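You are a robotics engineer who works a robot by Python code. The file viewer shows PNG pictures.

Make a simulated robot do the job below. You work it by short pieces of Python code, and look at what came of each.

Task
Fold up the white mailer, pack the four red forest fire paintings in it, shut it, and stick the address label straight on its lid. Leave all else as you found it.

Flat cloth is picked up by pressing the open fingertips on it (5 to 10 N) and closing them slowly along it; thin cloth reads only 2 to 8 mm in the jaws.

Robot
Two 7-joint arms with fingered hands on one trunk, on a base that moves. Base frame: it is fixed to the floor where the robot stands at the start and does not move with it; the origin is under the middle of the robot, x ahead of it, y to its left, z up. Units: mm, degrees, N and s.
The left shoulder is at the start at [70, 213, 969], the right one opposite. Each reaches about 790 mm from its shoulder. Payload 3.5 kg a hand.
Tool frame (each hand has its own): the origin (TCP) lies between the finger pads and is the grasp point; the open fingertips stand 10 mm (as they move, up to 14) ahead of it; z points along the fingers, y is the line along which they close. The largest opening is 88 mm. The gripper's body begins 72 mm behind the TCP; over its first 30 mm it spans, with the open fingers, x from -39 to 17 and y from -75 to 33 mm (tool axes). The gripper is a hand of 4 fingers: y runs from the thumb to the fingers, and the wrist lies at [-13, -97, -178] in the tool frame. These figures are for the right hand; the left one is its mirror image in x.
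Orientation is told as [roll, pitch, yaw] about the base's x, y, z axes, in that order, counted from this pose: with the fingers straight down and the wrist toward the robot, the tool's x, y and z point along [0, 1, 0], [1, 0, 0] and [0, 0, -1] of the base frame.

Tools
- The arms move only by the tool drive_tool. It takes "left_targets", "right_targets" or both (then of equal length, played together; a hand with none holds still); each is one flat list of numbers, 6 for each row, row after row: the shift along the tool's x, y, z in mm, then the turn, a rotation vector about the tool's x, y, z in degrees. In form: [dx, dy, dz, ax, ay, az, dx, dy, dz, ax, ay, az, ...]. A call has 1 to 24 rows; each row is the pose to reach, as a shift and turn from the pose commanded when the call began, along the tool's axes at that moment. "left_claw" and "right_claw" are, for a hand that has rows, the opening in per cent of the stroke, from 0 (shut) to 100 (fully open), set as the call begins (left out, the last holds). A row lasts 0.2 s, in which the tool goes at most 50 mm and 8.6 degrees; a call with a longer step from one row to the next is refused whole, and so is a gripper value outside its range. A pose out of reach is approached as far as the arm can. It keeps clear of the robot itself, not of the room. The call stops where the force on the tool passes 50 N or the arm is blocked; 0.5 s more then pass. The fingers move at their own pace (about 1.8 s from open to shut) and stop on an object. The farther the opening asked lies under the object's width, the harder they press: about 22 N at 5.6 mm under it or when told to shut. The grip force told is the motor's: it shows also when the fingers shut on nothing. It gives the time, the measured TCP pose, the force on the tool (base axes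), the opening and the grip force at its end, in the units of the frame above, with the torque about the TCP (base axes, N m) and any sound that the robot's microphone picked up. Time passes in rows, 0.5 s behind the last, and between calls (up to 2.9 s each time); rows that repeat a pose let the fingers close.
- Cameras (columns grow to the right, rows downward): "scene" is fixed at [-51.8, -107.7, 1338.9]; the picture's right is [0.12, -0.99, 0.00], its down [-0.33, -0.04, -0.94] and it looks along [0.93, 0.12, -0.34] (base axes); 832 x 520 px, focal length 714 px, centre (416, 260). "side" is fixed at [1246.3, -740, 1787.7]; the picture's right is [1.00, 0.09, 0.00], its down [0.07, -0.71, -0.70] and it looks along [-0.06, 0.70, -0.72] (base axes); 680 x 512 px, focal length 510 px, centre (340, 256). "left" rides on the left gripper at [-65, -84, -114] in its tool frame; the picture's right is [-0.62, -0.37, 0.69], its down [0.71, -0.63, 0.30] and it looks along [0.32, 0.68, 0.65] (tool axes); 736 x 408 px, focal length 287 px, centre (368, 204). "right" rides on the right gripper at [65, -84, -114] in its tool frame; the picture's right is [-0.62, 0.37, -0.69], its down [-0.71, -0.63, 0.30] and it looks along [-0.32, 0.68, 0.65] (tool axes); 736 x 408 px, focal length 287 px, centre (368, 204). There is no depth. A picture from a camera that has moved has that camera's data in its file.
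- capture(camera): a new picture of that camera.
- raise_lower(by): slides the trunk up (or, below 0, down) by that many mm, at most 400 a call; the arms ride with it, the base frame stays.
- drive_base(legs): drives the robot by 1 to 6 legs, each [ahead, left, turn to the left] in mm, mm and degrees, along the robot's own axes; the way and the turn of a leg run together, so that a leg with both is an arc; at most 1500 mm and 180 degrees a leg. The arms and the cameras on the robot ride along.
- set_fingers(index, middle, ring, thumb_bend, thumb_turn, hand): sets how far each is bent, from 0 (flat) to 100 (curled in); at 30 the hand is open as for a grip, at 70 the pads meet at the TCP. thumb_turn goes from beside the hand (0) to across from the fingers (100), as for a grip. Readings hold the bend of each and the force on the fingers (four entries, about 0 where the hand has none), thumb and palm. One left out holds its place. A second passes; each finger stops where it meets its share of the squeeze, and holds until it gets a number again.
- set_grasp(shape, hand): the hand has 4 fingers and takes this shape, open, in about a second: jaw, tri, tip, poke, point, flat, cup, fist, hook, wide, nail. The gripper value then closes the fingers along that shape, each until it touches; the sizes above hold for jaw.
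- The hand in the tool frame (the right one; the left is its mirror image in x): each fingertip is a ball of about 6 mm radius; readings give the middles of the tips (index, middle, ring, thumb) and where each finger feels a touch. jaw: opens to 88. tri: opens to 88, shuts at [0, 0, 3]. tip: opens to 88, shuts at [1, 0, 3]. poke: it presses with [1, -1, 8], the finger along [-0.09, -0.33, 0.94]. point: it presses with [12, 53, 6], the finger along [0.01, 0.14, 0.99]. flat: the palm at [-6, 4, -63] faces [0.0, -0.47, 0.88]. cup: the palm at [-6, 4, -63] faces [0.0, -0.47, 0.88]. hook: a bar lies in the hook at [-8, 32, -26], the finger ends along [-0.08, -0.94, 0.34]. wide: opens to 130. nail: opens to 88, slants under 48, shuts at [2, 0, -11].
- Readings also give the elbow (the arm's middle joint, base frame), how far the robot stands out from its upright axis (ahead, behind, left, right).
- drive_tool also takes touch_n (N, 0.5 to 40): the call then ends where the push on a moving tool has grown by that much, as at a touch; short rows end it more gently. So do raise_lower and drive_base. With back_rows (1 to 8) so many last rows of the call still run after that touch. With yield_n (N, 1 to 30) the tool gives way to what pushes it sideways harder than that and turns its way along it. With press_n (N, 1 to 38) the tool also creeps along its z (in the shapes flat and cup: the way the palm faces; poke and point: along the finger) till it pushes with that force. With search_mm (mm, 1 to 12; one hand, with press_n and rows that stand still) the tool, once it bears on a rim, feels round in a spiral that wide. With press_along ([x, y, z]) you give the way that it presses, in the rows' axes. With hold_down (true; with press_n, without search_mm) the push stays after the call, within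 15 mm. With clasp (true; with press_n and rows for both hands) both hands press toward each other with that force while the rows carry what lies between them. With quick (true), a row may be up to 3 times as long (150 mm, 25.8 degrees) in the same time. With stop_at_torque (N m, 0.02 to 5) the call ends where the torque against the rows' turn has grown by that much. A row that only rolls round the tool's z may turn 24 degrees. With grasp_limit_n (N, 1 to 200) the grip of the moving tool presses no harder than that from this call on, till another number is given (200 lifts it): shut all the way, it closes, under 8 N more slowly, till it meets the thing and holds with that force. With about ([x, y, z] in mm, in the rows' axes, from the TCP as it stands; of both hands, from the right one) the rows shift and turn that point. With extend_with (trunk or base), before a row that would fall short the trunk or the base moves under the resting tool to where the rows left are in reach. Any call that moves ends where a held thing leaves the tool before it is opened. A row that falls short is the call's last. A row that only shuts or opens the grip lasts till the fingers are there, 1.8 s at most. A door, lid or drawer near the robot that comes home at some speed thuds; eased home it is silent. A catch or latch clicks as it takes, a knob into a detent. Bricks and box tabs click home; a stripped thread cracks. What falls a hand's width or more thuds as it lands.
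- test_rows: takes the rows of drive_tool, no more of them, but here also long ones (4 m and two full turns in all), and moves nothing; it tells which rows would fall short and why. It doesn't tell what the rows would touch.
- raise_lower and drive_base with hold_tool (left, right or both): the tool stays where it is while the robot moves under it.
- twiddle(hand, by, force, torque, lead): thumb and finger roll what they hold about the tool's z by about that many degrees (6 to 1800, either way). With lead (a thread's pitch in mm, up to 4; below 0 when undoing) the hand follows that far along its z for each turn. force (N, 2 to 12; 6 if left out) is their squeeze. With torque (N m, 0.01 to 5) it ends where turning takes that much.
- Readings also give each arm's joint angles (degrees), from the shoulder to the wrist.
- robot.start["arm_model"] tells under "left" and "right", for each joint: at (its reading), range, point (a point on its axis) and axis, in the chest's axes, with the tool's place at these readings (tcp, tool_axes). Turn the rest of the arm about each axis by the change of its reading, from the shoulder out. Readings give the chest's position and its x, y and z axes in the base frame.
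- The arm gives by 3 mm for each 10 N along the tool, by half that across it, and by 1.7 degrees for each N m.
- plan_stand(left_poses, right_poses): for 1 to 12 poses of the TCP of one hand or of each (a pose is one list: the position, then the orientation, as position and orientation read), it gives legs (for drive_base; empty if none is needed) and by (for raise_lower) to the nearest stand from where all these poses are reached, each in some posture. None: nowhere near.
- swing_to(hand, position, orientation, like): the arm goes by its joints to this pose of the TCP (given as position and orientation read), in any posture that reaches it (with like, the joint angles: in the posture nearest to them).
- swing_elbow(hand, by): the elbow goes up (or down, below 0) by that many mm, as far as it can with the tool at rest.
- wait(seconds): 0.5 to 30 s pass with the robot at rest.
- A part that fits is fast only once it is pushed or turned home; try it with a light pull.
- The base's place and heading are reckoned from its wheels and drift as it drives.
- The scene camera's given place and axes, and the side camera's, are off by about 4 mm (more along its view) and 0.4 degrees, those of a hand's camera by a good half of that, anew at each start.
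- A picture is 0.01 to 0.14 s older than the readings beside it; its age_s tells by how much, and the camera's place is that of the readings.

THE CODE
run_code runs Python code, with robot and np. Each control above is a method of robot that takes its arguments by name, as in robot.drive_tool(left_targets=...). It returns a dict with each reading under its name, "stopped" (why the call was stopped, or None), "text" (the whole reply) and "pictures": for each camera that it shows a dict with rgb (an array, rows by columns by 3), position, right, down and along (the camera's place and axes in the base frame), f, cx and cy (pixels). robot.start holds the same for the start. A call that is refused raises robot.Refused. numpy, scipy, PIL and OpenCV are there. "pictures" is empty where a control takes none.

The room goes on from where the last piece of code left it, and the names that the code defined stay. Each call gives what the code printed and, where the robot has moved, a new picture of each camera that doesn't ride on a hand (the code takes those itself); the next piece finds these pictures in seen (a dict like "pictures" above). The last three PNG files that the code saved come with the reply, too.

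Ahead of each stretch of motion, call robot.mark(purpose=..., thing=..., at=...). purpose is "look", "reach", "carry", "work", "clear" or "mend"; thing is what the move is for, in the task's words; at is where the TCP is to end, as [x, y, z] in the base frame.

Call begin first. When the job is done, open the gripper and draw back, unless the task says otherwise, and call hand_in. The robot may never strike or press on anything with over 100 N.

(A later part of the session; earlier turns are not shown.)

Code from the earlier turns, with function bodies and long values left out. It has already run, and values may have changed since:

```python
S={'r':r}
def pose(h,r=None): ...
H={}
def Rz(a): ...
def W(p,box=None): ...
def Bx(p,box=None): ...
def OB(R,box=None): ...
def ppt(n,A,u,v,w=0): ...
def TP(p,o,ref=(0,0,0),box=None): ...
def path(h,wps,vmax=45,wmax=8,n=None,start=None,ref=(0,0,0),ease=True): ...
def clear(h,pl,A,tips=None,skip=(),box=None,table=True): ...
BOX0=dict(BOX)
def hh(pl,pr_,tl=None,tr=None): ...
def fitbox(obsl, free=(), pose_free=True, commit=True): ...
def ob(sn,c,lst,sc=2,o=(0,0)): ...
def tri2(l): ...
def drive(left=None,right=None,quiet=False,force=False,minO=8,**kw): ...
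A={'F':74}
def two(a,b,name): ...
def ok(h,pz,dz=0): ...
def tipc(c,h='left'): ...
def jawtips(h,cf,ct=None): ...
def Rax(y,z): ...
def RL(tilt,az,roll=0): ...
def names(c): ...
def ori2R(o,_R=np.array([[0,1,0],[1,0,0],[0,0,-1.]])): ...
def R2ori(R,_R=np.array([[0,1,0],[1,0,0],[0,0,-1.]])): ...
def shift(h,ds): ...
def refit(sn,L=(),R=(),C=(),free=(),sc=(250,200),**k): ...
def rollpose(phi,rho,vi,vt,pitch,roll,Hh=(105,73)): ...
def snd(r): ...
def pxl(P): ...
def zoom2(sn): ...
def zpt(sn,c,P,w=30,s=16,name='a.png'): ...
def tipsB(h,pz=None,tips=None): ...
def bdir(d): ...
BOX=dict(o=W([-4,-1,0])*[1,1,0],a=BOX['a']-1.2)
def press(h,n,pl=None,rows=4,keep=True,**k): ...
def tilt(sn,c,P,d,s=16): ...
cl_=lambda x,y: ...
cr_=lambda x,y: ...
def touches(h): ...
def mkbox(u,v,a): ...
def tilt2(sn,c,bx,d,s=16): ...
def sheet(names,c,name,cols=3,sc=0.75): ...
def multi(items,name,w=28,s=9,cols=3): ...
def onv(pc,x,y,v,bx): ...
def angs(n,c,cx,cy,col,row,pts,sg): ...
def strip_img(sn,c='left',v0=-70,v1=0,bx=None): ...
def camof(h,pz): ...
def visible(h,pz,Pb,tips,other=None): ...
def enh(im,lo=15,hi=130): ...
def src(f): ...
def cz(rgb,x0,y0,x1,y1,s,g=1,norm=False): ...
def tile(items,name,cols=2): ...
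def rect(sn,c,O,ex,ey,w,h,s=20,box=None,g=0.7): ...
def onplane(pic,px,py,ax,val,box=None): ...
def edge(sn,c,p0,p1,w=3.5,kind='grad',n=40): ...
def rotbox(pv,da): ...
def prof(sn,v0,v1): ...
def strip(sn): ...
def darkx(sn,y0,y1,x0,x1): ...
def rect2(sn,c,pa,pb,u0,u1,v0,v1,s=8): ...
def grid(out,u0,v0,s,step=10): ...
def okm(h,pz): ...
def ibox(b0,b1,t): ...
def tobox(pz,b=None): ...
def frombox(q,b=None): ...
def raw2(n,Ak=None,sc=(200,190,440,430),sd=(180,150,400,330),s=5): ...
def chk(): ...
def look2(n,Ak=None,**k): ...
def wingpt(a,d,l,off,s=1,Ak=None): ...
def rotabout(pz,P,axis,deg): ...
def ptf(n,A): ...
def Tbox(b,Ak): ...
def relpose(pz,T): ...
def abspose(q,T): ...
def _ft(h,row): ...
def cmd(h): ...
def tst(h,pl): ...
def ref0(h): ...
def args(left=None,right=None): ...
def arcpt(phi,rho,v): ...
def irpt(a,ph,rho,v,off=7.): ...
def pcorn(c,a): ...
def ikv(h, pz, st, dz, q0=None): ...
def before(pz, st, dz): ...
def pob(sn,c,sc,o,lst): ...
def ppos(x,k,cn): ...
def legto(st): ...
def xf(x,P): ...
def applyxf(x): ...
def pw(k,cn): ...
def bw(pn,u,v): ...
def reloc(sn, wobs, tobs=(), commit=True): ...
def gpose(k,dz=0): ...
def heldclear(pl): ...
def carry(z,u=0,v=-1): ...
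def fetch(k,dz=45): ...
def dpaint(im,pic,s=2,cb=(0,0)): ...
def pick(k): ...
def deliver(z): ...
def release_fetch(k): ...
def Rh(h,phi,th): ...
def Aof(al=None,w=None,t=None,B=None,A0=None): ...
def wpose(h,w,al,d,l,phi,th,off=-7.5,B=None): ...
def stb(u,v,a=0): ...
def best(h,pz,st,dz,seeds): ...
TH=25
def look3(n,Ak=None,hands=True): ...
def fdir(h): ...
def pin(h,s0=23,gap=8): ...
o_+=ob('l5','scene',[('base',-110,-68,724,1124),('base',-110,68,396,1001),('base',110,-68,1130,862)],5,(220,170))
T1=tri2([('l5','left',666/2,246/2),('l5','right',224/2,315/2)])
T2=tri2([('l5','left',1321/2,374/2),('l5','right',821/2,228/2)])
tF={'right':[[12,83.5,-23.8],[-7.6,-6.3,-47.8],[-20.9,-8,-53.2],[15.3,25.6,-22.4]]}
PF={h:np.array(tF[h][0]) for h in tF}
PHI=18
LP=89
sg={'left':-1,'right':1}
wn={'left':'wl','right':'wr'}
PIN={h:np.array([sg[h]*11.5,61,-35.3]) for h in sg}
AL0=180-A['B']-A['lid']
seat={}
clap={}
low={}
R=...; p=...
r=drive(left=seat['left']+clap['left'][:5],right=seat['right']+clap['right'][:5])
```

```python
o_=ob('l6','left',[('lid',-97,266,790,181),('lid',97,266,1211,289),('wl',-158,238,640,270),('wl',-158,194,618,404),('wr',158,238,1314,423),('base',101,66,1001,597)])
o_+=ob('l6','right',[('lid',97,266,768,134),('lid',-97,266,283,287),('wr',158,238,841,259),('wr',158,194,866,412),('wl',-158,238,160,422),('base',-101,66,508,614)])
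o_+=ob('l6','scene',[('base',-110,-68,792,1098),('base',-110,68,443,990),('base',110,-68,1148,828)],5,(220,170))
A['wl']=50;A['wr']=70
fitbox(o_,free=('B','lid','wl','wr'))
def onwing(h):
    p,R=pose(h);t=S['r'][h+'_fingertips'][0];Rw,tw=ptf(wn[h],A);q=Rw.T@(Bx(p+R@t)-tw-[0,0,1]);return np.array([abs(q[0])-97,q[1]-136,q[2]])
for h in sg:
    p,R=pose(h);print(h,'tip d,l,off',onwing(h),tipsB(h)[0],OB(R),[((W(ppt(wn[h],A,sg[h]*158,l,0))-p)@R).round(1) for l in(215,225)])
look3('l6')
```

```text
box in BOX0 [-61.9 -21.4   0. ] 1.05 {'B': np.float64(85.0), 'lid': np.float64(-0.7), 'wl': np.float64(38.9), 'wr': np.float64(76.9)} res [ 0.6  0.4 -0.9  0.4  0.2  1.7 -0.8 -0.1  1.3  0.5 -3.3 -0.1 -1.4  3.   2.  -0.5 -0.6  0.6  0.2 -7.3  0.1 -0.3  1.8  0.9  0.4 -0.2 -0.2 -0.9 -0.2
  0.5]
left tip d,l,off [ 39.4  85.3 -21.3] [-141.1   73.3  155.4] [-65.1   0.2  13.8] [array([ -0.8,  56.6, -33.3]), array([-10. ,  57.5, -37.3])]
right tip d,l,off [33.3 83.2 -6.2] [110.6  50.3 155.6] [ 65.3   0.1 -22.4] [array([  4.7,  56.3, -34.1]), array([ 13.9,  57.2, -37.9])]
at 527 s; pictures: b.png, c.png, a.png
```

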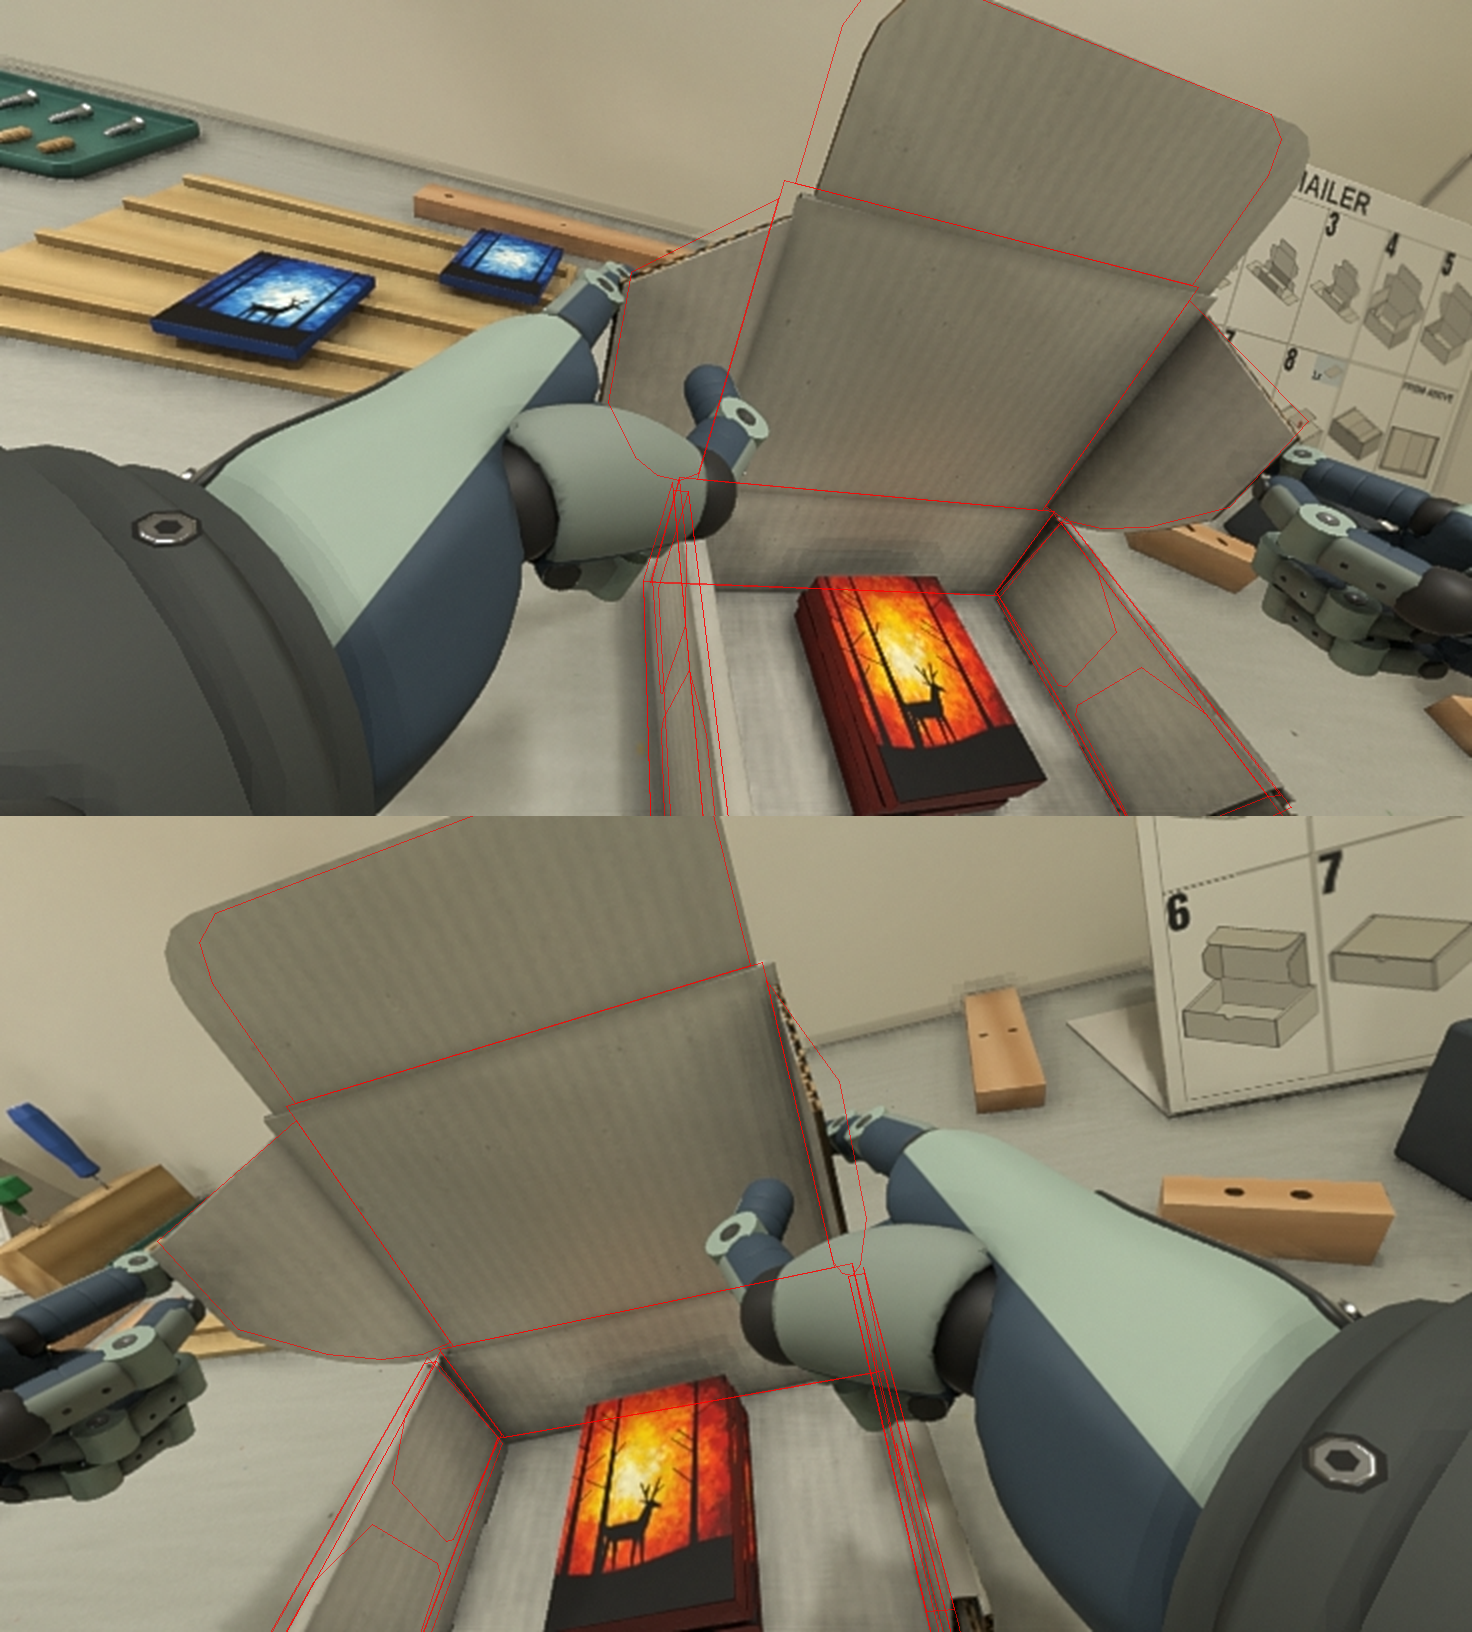

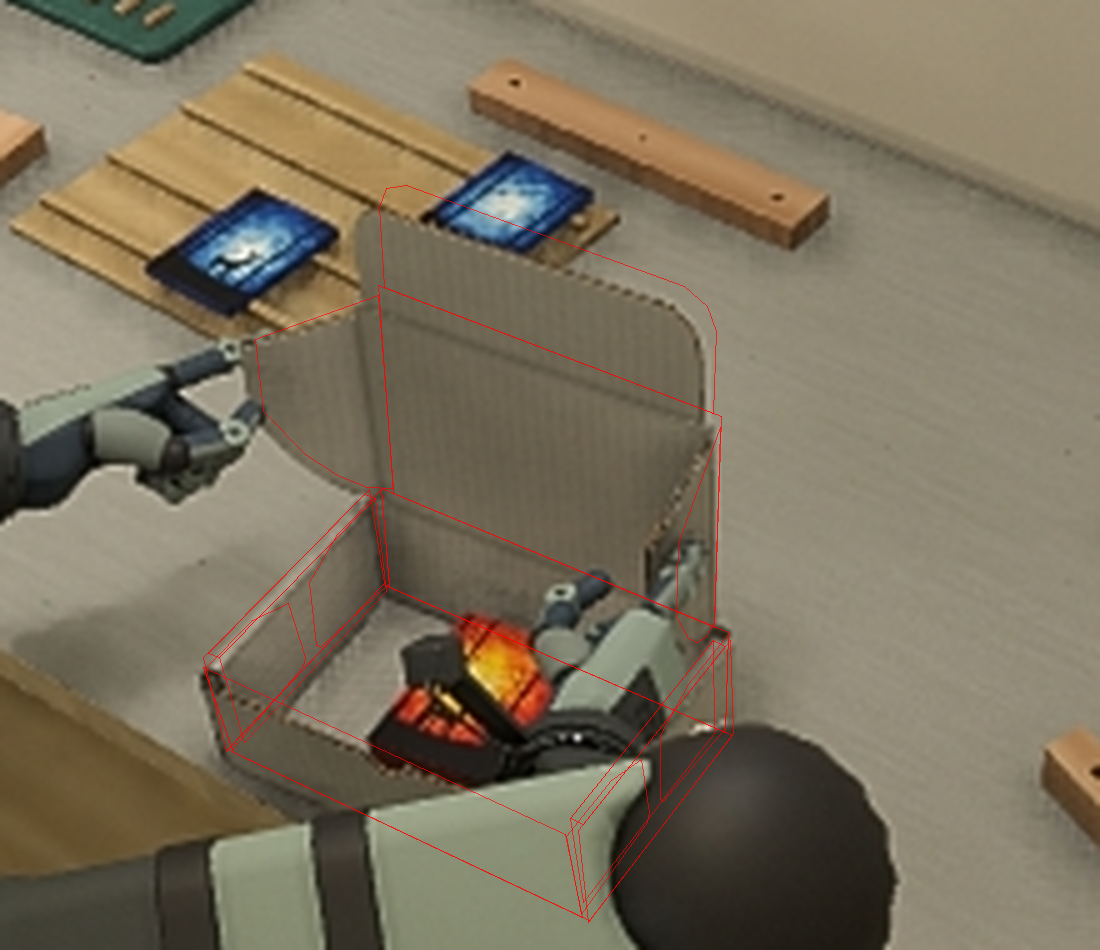

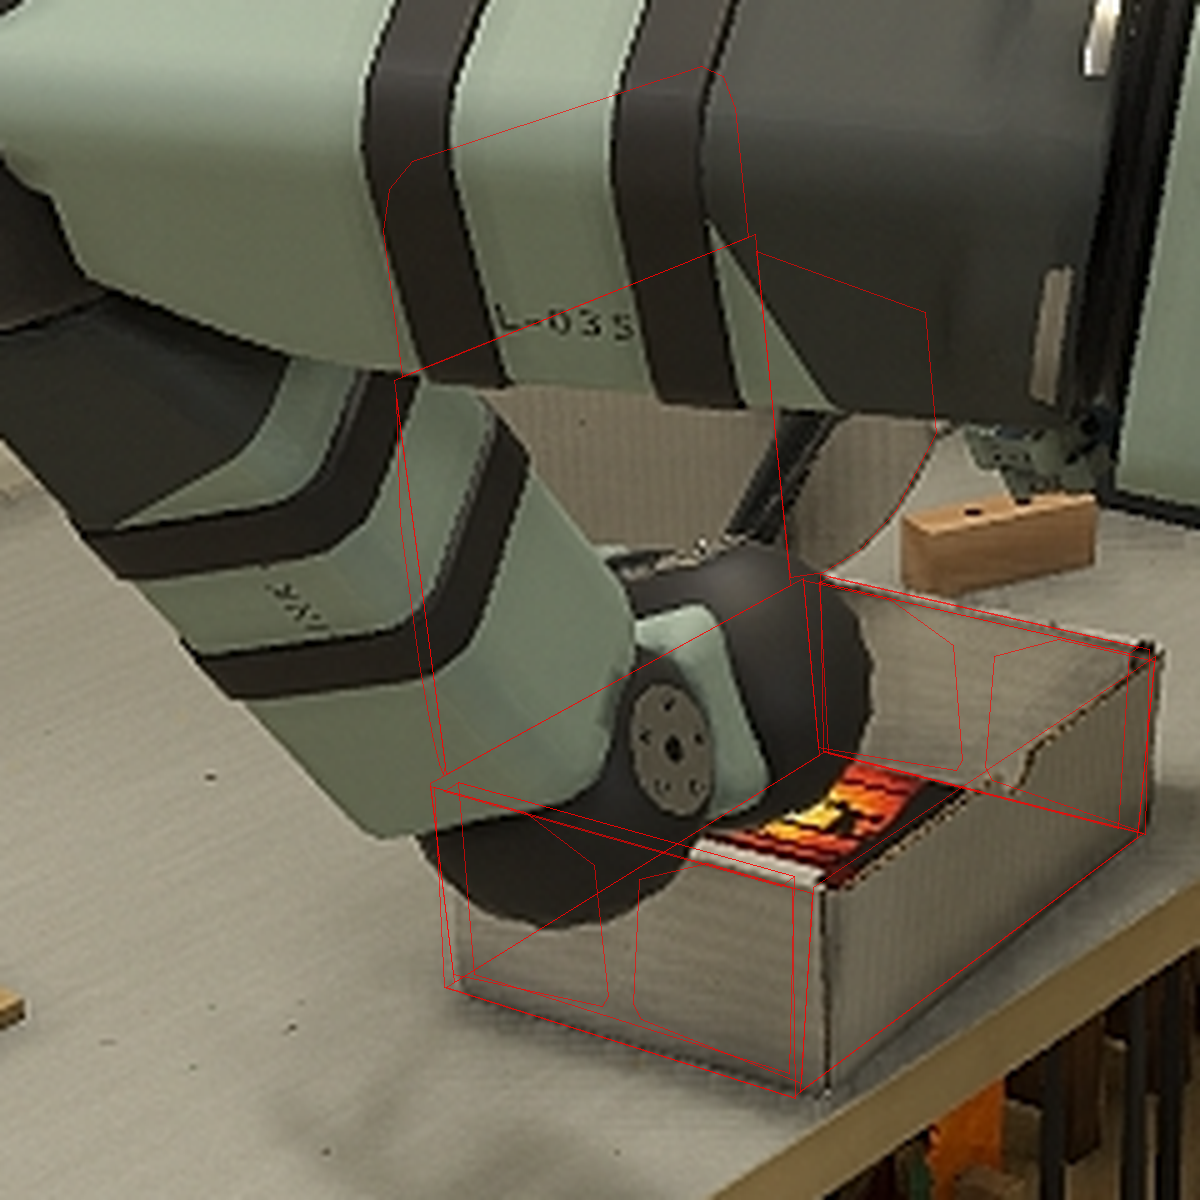

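```python
for h in sg:
    p,R=pose(h);t=_ft(h,[0]*6);print(h,((t-p)@R).round(1)[0],Bx(t[0]))
o_=ob('l6','left',[('lid',-97,266,799,193),('lid',97,266,1217,297),('wl',-158,238,623,282),('wl',-158,194,602,402),('wr',158,238,1297,436),('base',101,66,998,595)])
o_+=ob('l6','right',[('lid',97,266,775,146),('lid',-97,266,265,299),('wr',158,238,822,290),('wl',-158,238,158,425),('base',-101,66,506,624)])
o_+=ob('l6','scene',[('base',-110,-68,826,1096),('base',-110,68,465,992),('base',110,-68,1152,818)],5,(220,170))
o_+=ob('l6','side',[('wr',158,238,646,552)],5,(180,140))
fitbox(o_,free=('B','lid','wl','wr'))
print([Bx(W([u,-68,0]),BOX0).round() for u in(-110,110)],'edge',[-116-.074*Bx(W([u,-68,0]),BOX0)[0] for u in(-110,110)])
for h in sg:
    p,R=pose(h);t=_ft(h,[0]*6)[0];Rw,tw=ptf(wn[h],A);q=Rw.T@(Bx(t)-tw-[0,0,1]);print(h,[abs(q[0])-97,q[1]-136,q[2]],OB(R),[((W(ppt(wn[h],A,sg[h]*158,l,0))-p)@R).round(1) for l in(215,225)])
print(Bx(np.array(S['r']['chest position'])))
look3('l7')
```

```text
left [-15.6  73.8 -15. ] [-126.4   64.8  157.8]
right [ 14.7  83.7 -25.5] [110.2  51.5 159.8]
box in BOX0 [-56.2 -23.6   0. ] 2.59 {'B': np.float64(82.0), 'lid': np.float64(6.2), 'wl': np.float64(27.1), 'wr': np.float64(86.8)} res [ 1.5  0.4 -0.6 -1.  -0.1 -0.9 -0.5  1.1  1.5 -0.4 -1.8 -0.1 -1.   0.2  5.2  0.5 -0.4  0.9  0.6  4.   3.2  2.  -0.8 -1.  -0.4 -1.4  0.7  0.9  3.1
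 -0.1]
[array([-163.,  -96.,    0.]), array([ 57., -87.,   0.])] edge [np.float64(-103.93451869541177), np.float64(-120.19792309018774)]
left [np.float64(39.33408012323923), np.float64(83.28694522737618), np.float64(-13.687649531645175)] [-65.1   0.2  12.3] [array([  2.6,  59.4, -33.7]), array([ -6.5,  59.7, -37.9])]
right [np.float64(29.457387588946034), np.float64(79.55701836261593), np.float64(-7.759464548169082)] [ 65.3   0.1 -23.9] [array([  2.6,  51.5, -29. ]), array([ 11.7,  51.7, -33. ])]
[-148.8 -484.4  369. ]
at 529 s; pictures: scene, side, b.png, c.png, a.png
```

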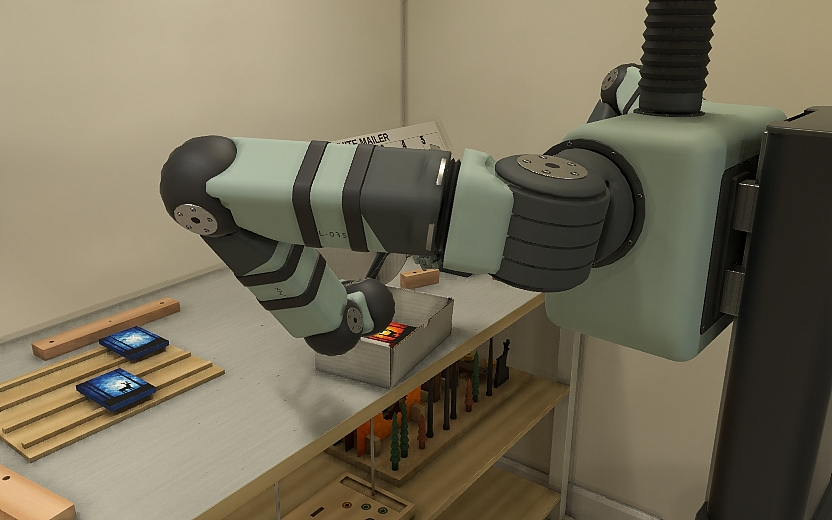

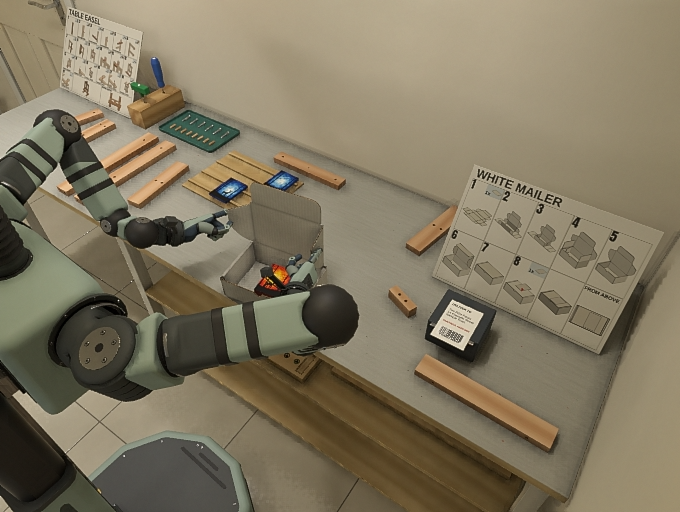

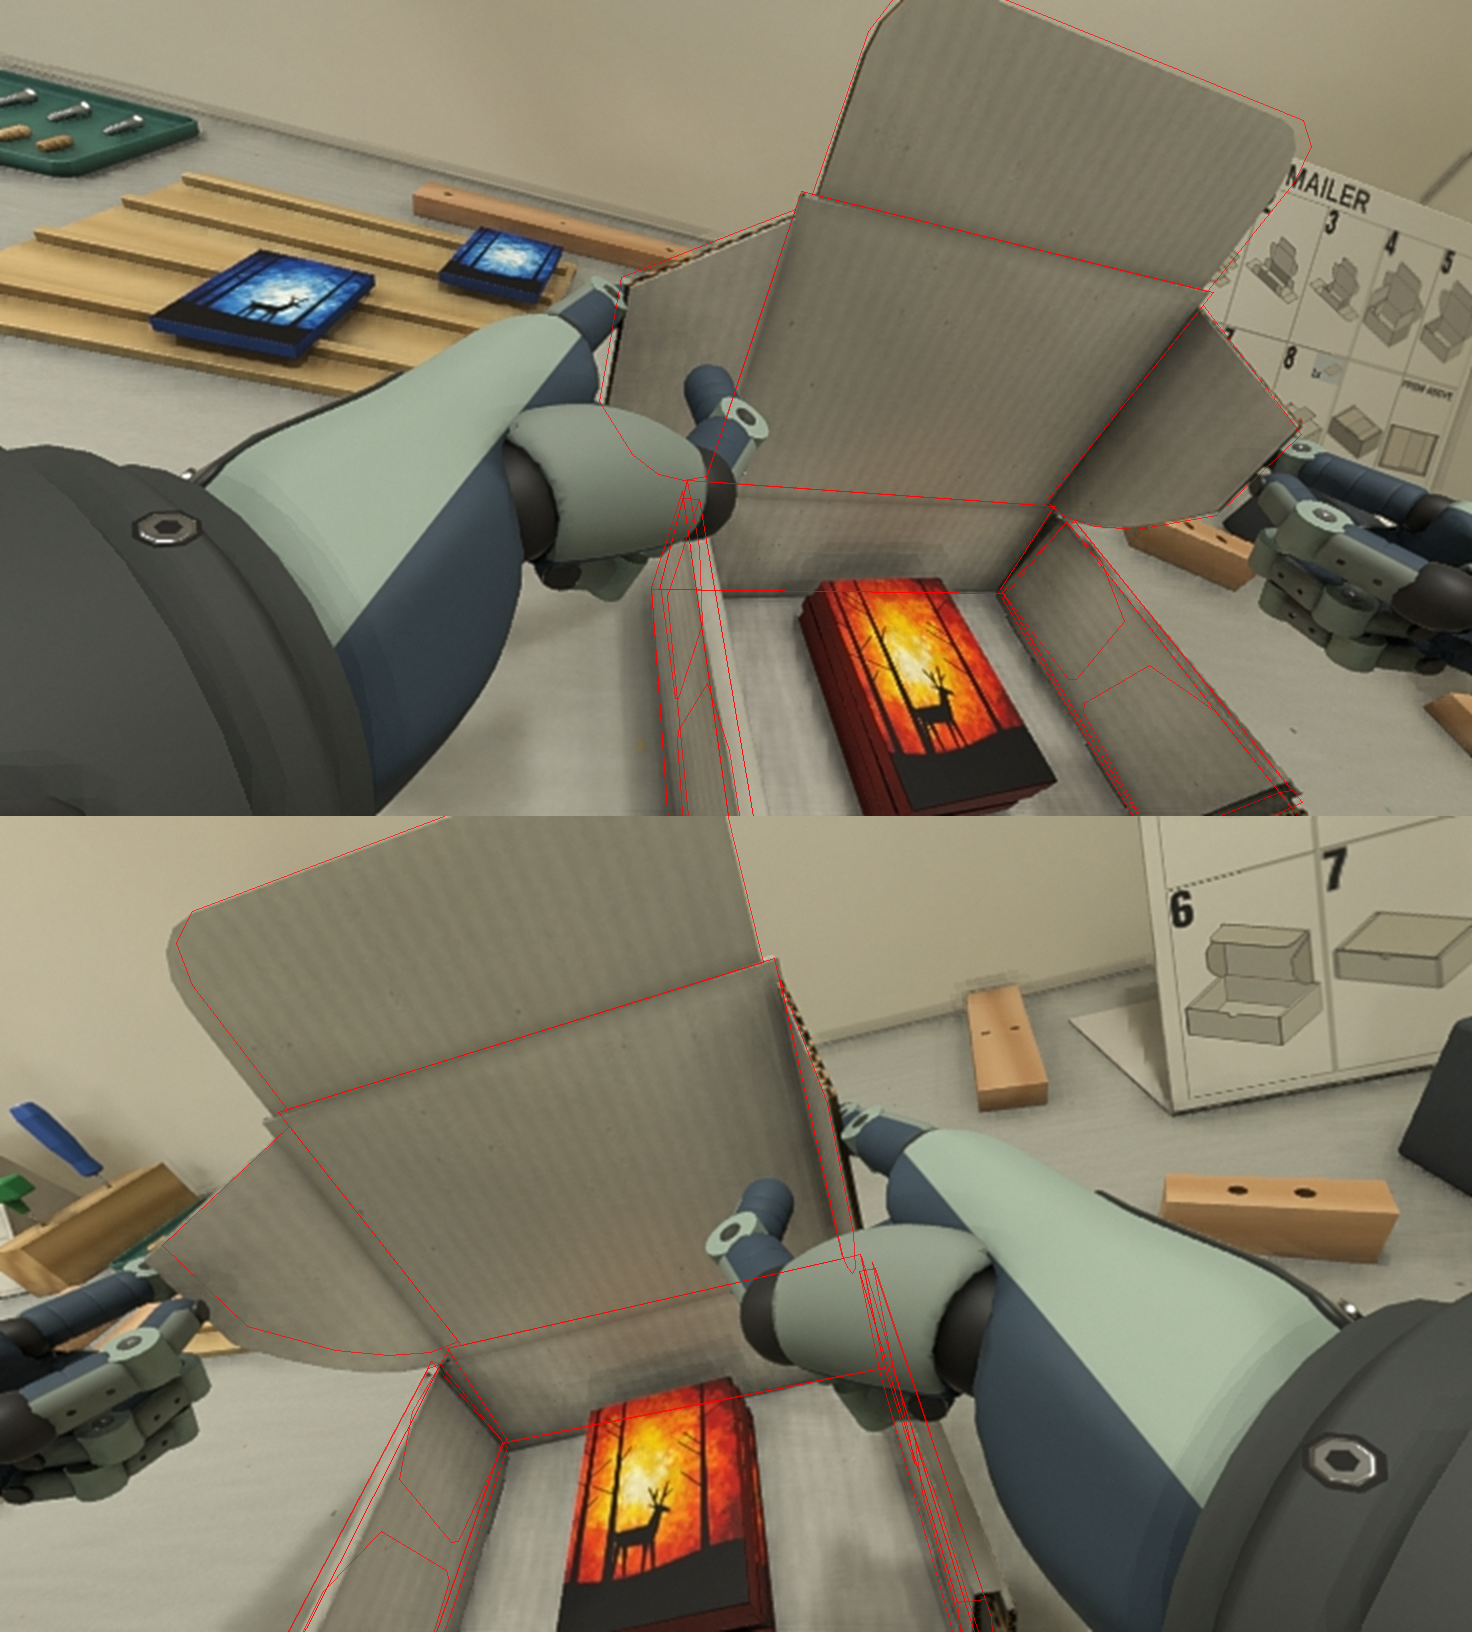

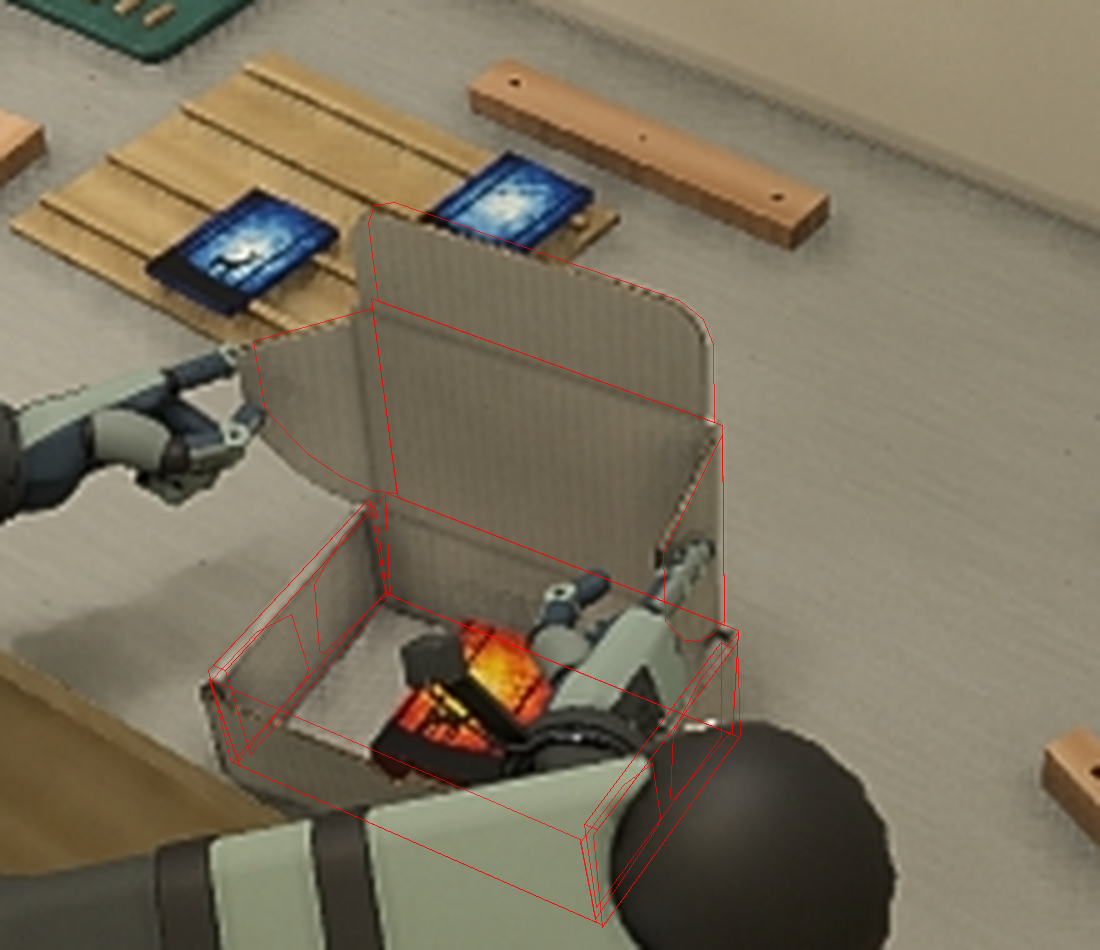

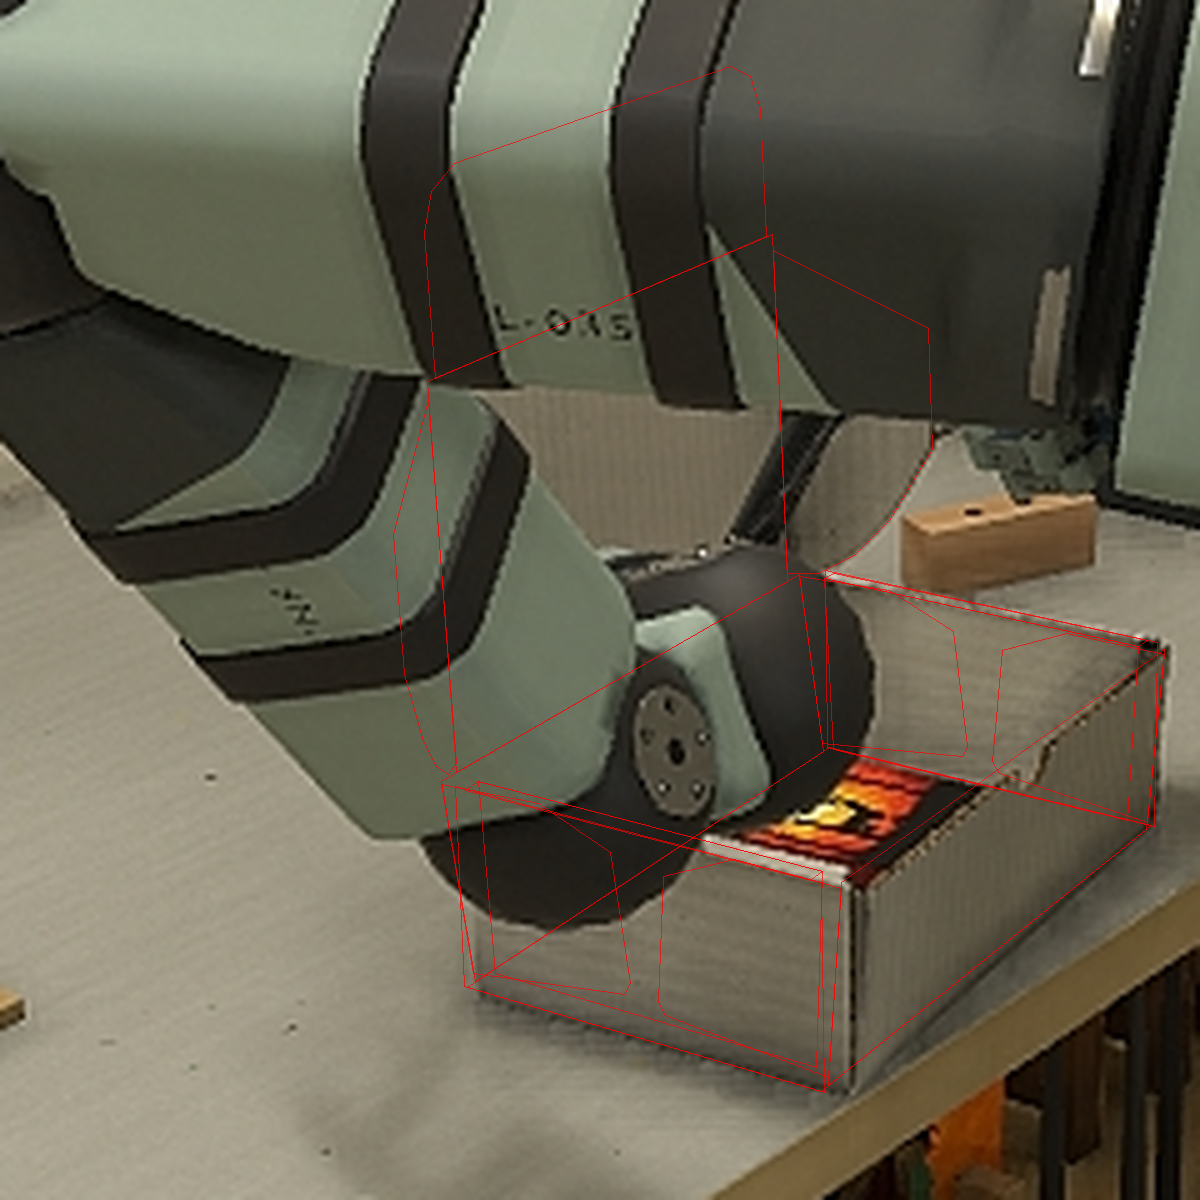

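```python
bt=mkbox(-62,8,-6);print(Bx(W([0,0,0],bt),BOX0),bt['a']-BOX0['a'])
mv={}
for h in sg:
    s=sg[h];p,R=ref0(h);t0=p+R@PF[h];z=Bx(t0)[2]
    t1=W([s*93.5,45,z],bt);t2=W([s*118,47,z],bt);t3=W([s*146,44,z+2],bt)
    print(h,Bx(t0,bt),Bx(t1,bt))
    mv[h]=[(t0+(t1-t0)*f-R@PF[h],R) for f in(.1,.28,.48,.68,.86,1,1)]+[(t1+(t2-t1)*f-R@PF[h],R) for f in(.3,.65,1)]+[(t2+(t3-t2)*f-R@PF[h],R) for f in(.55,1)]
print(min(hh(mv['left'],mv['right'],tF['left'],tF['right'])))
robot.mark(purpose='work',thing='white mailer lid wings',at=list(map(float,mv['left'][5][0])))
r=drive(left=mv['left'],right=mv['right'])
BOX.update(bt);A.update(wl=58,wr=62,B=85,lid=0)
look3('l8')
```

```text
[-62.   8.   0.] -6.0
left [-137.6   22.6  158.8] [-93.5  45.  158.8]
right [105.7  35.3 156.6] [ 93.5  45.  156.6]
(133, 'th', 'th')
t 532.5 stopped None {}
left tcp [-110.1   21.3  137.5] ori [-65.1   0.   11.9] F [-0.4 -0.2  0.9] w 40.4 ff [0.0, 0.1, 0.0, 0.0, 0.0, 0.1] 
   idx [-140.1   96.5  154.6] th [-130.    44.4  160.4] q [103  34  26 123 -44  48 -18]
right tcp [ 97.2 -15.8 137.5] ori [ 65.3   0.1 -23.5] F [ 0.4 -0.1  0.7] w 40.3 ff [0.1, 0.1, 0.1, 0.0, 0.0, 0.1] 
   idx [142.8  53.5 156.5] th [120.2   2.1 160.7] q [114  49  12 115 -42  15 -18]
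{"left joints allow a turn about the tool's z of": [220.0, -10.0], "right joints allow a turn about the tool's z of": [250.0, -110.0], 'stops so far': 1}
at 533 s; pictures: scene, side, b.png, c.png, a.png
```

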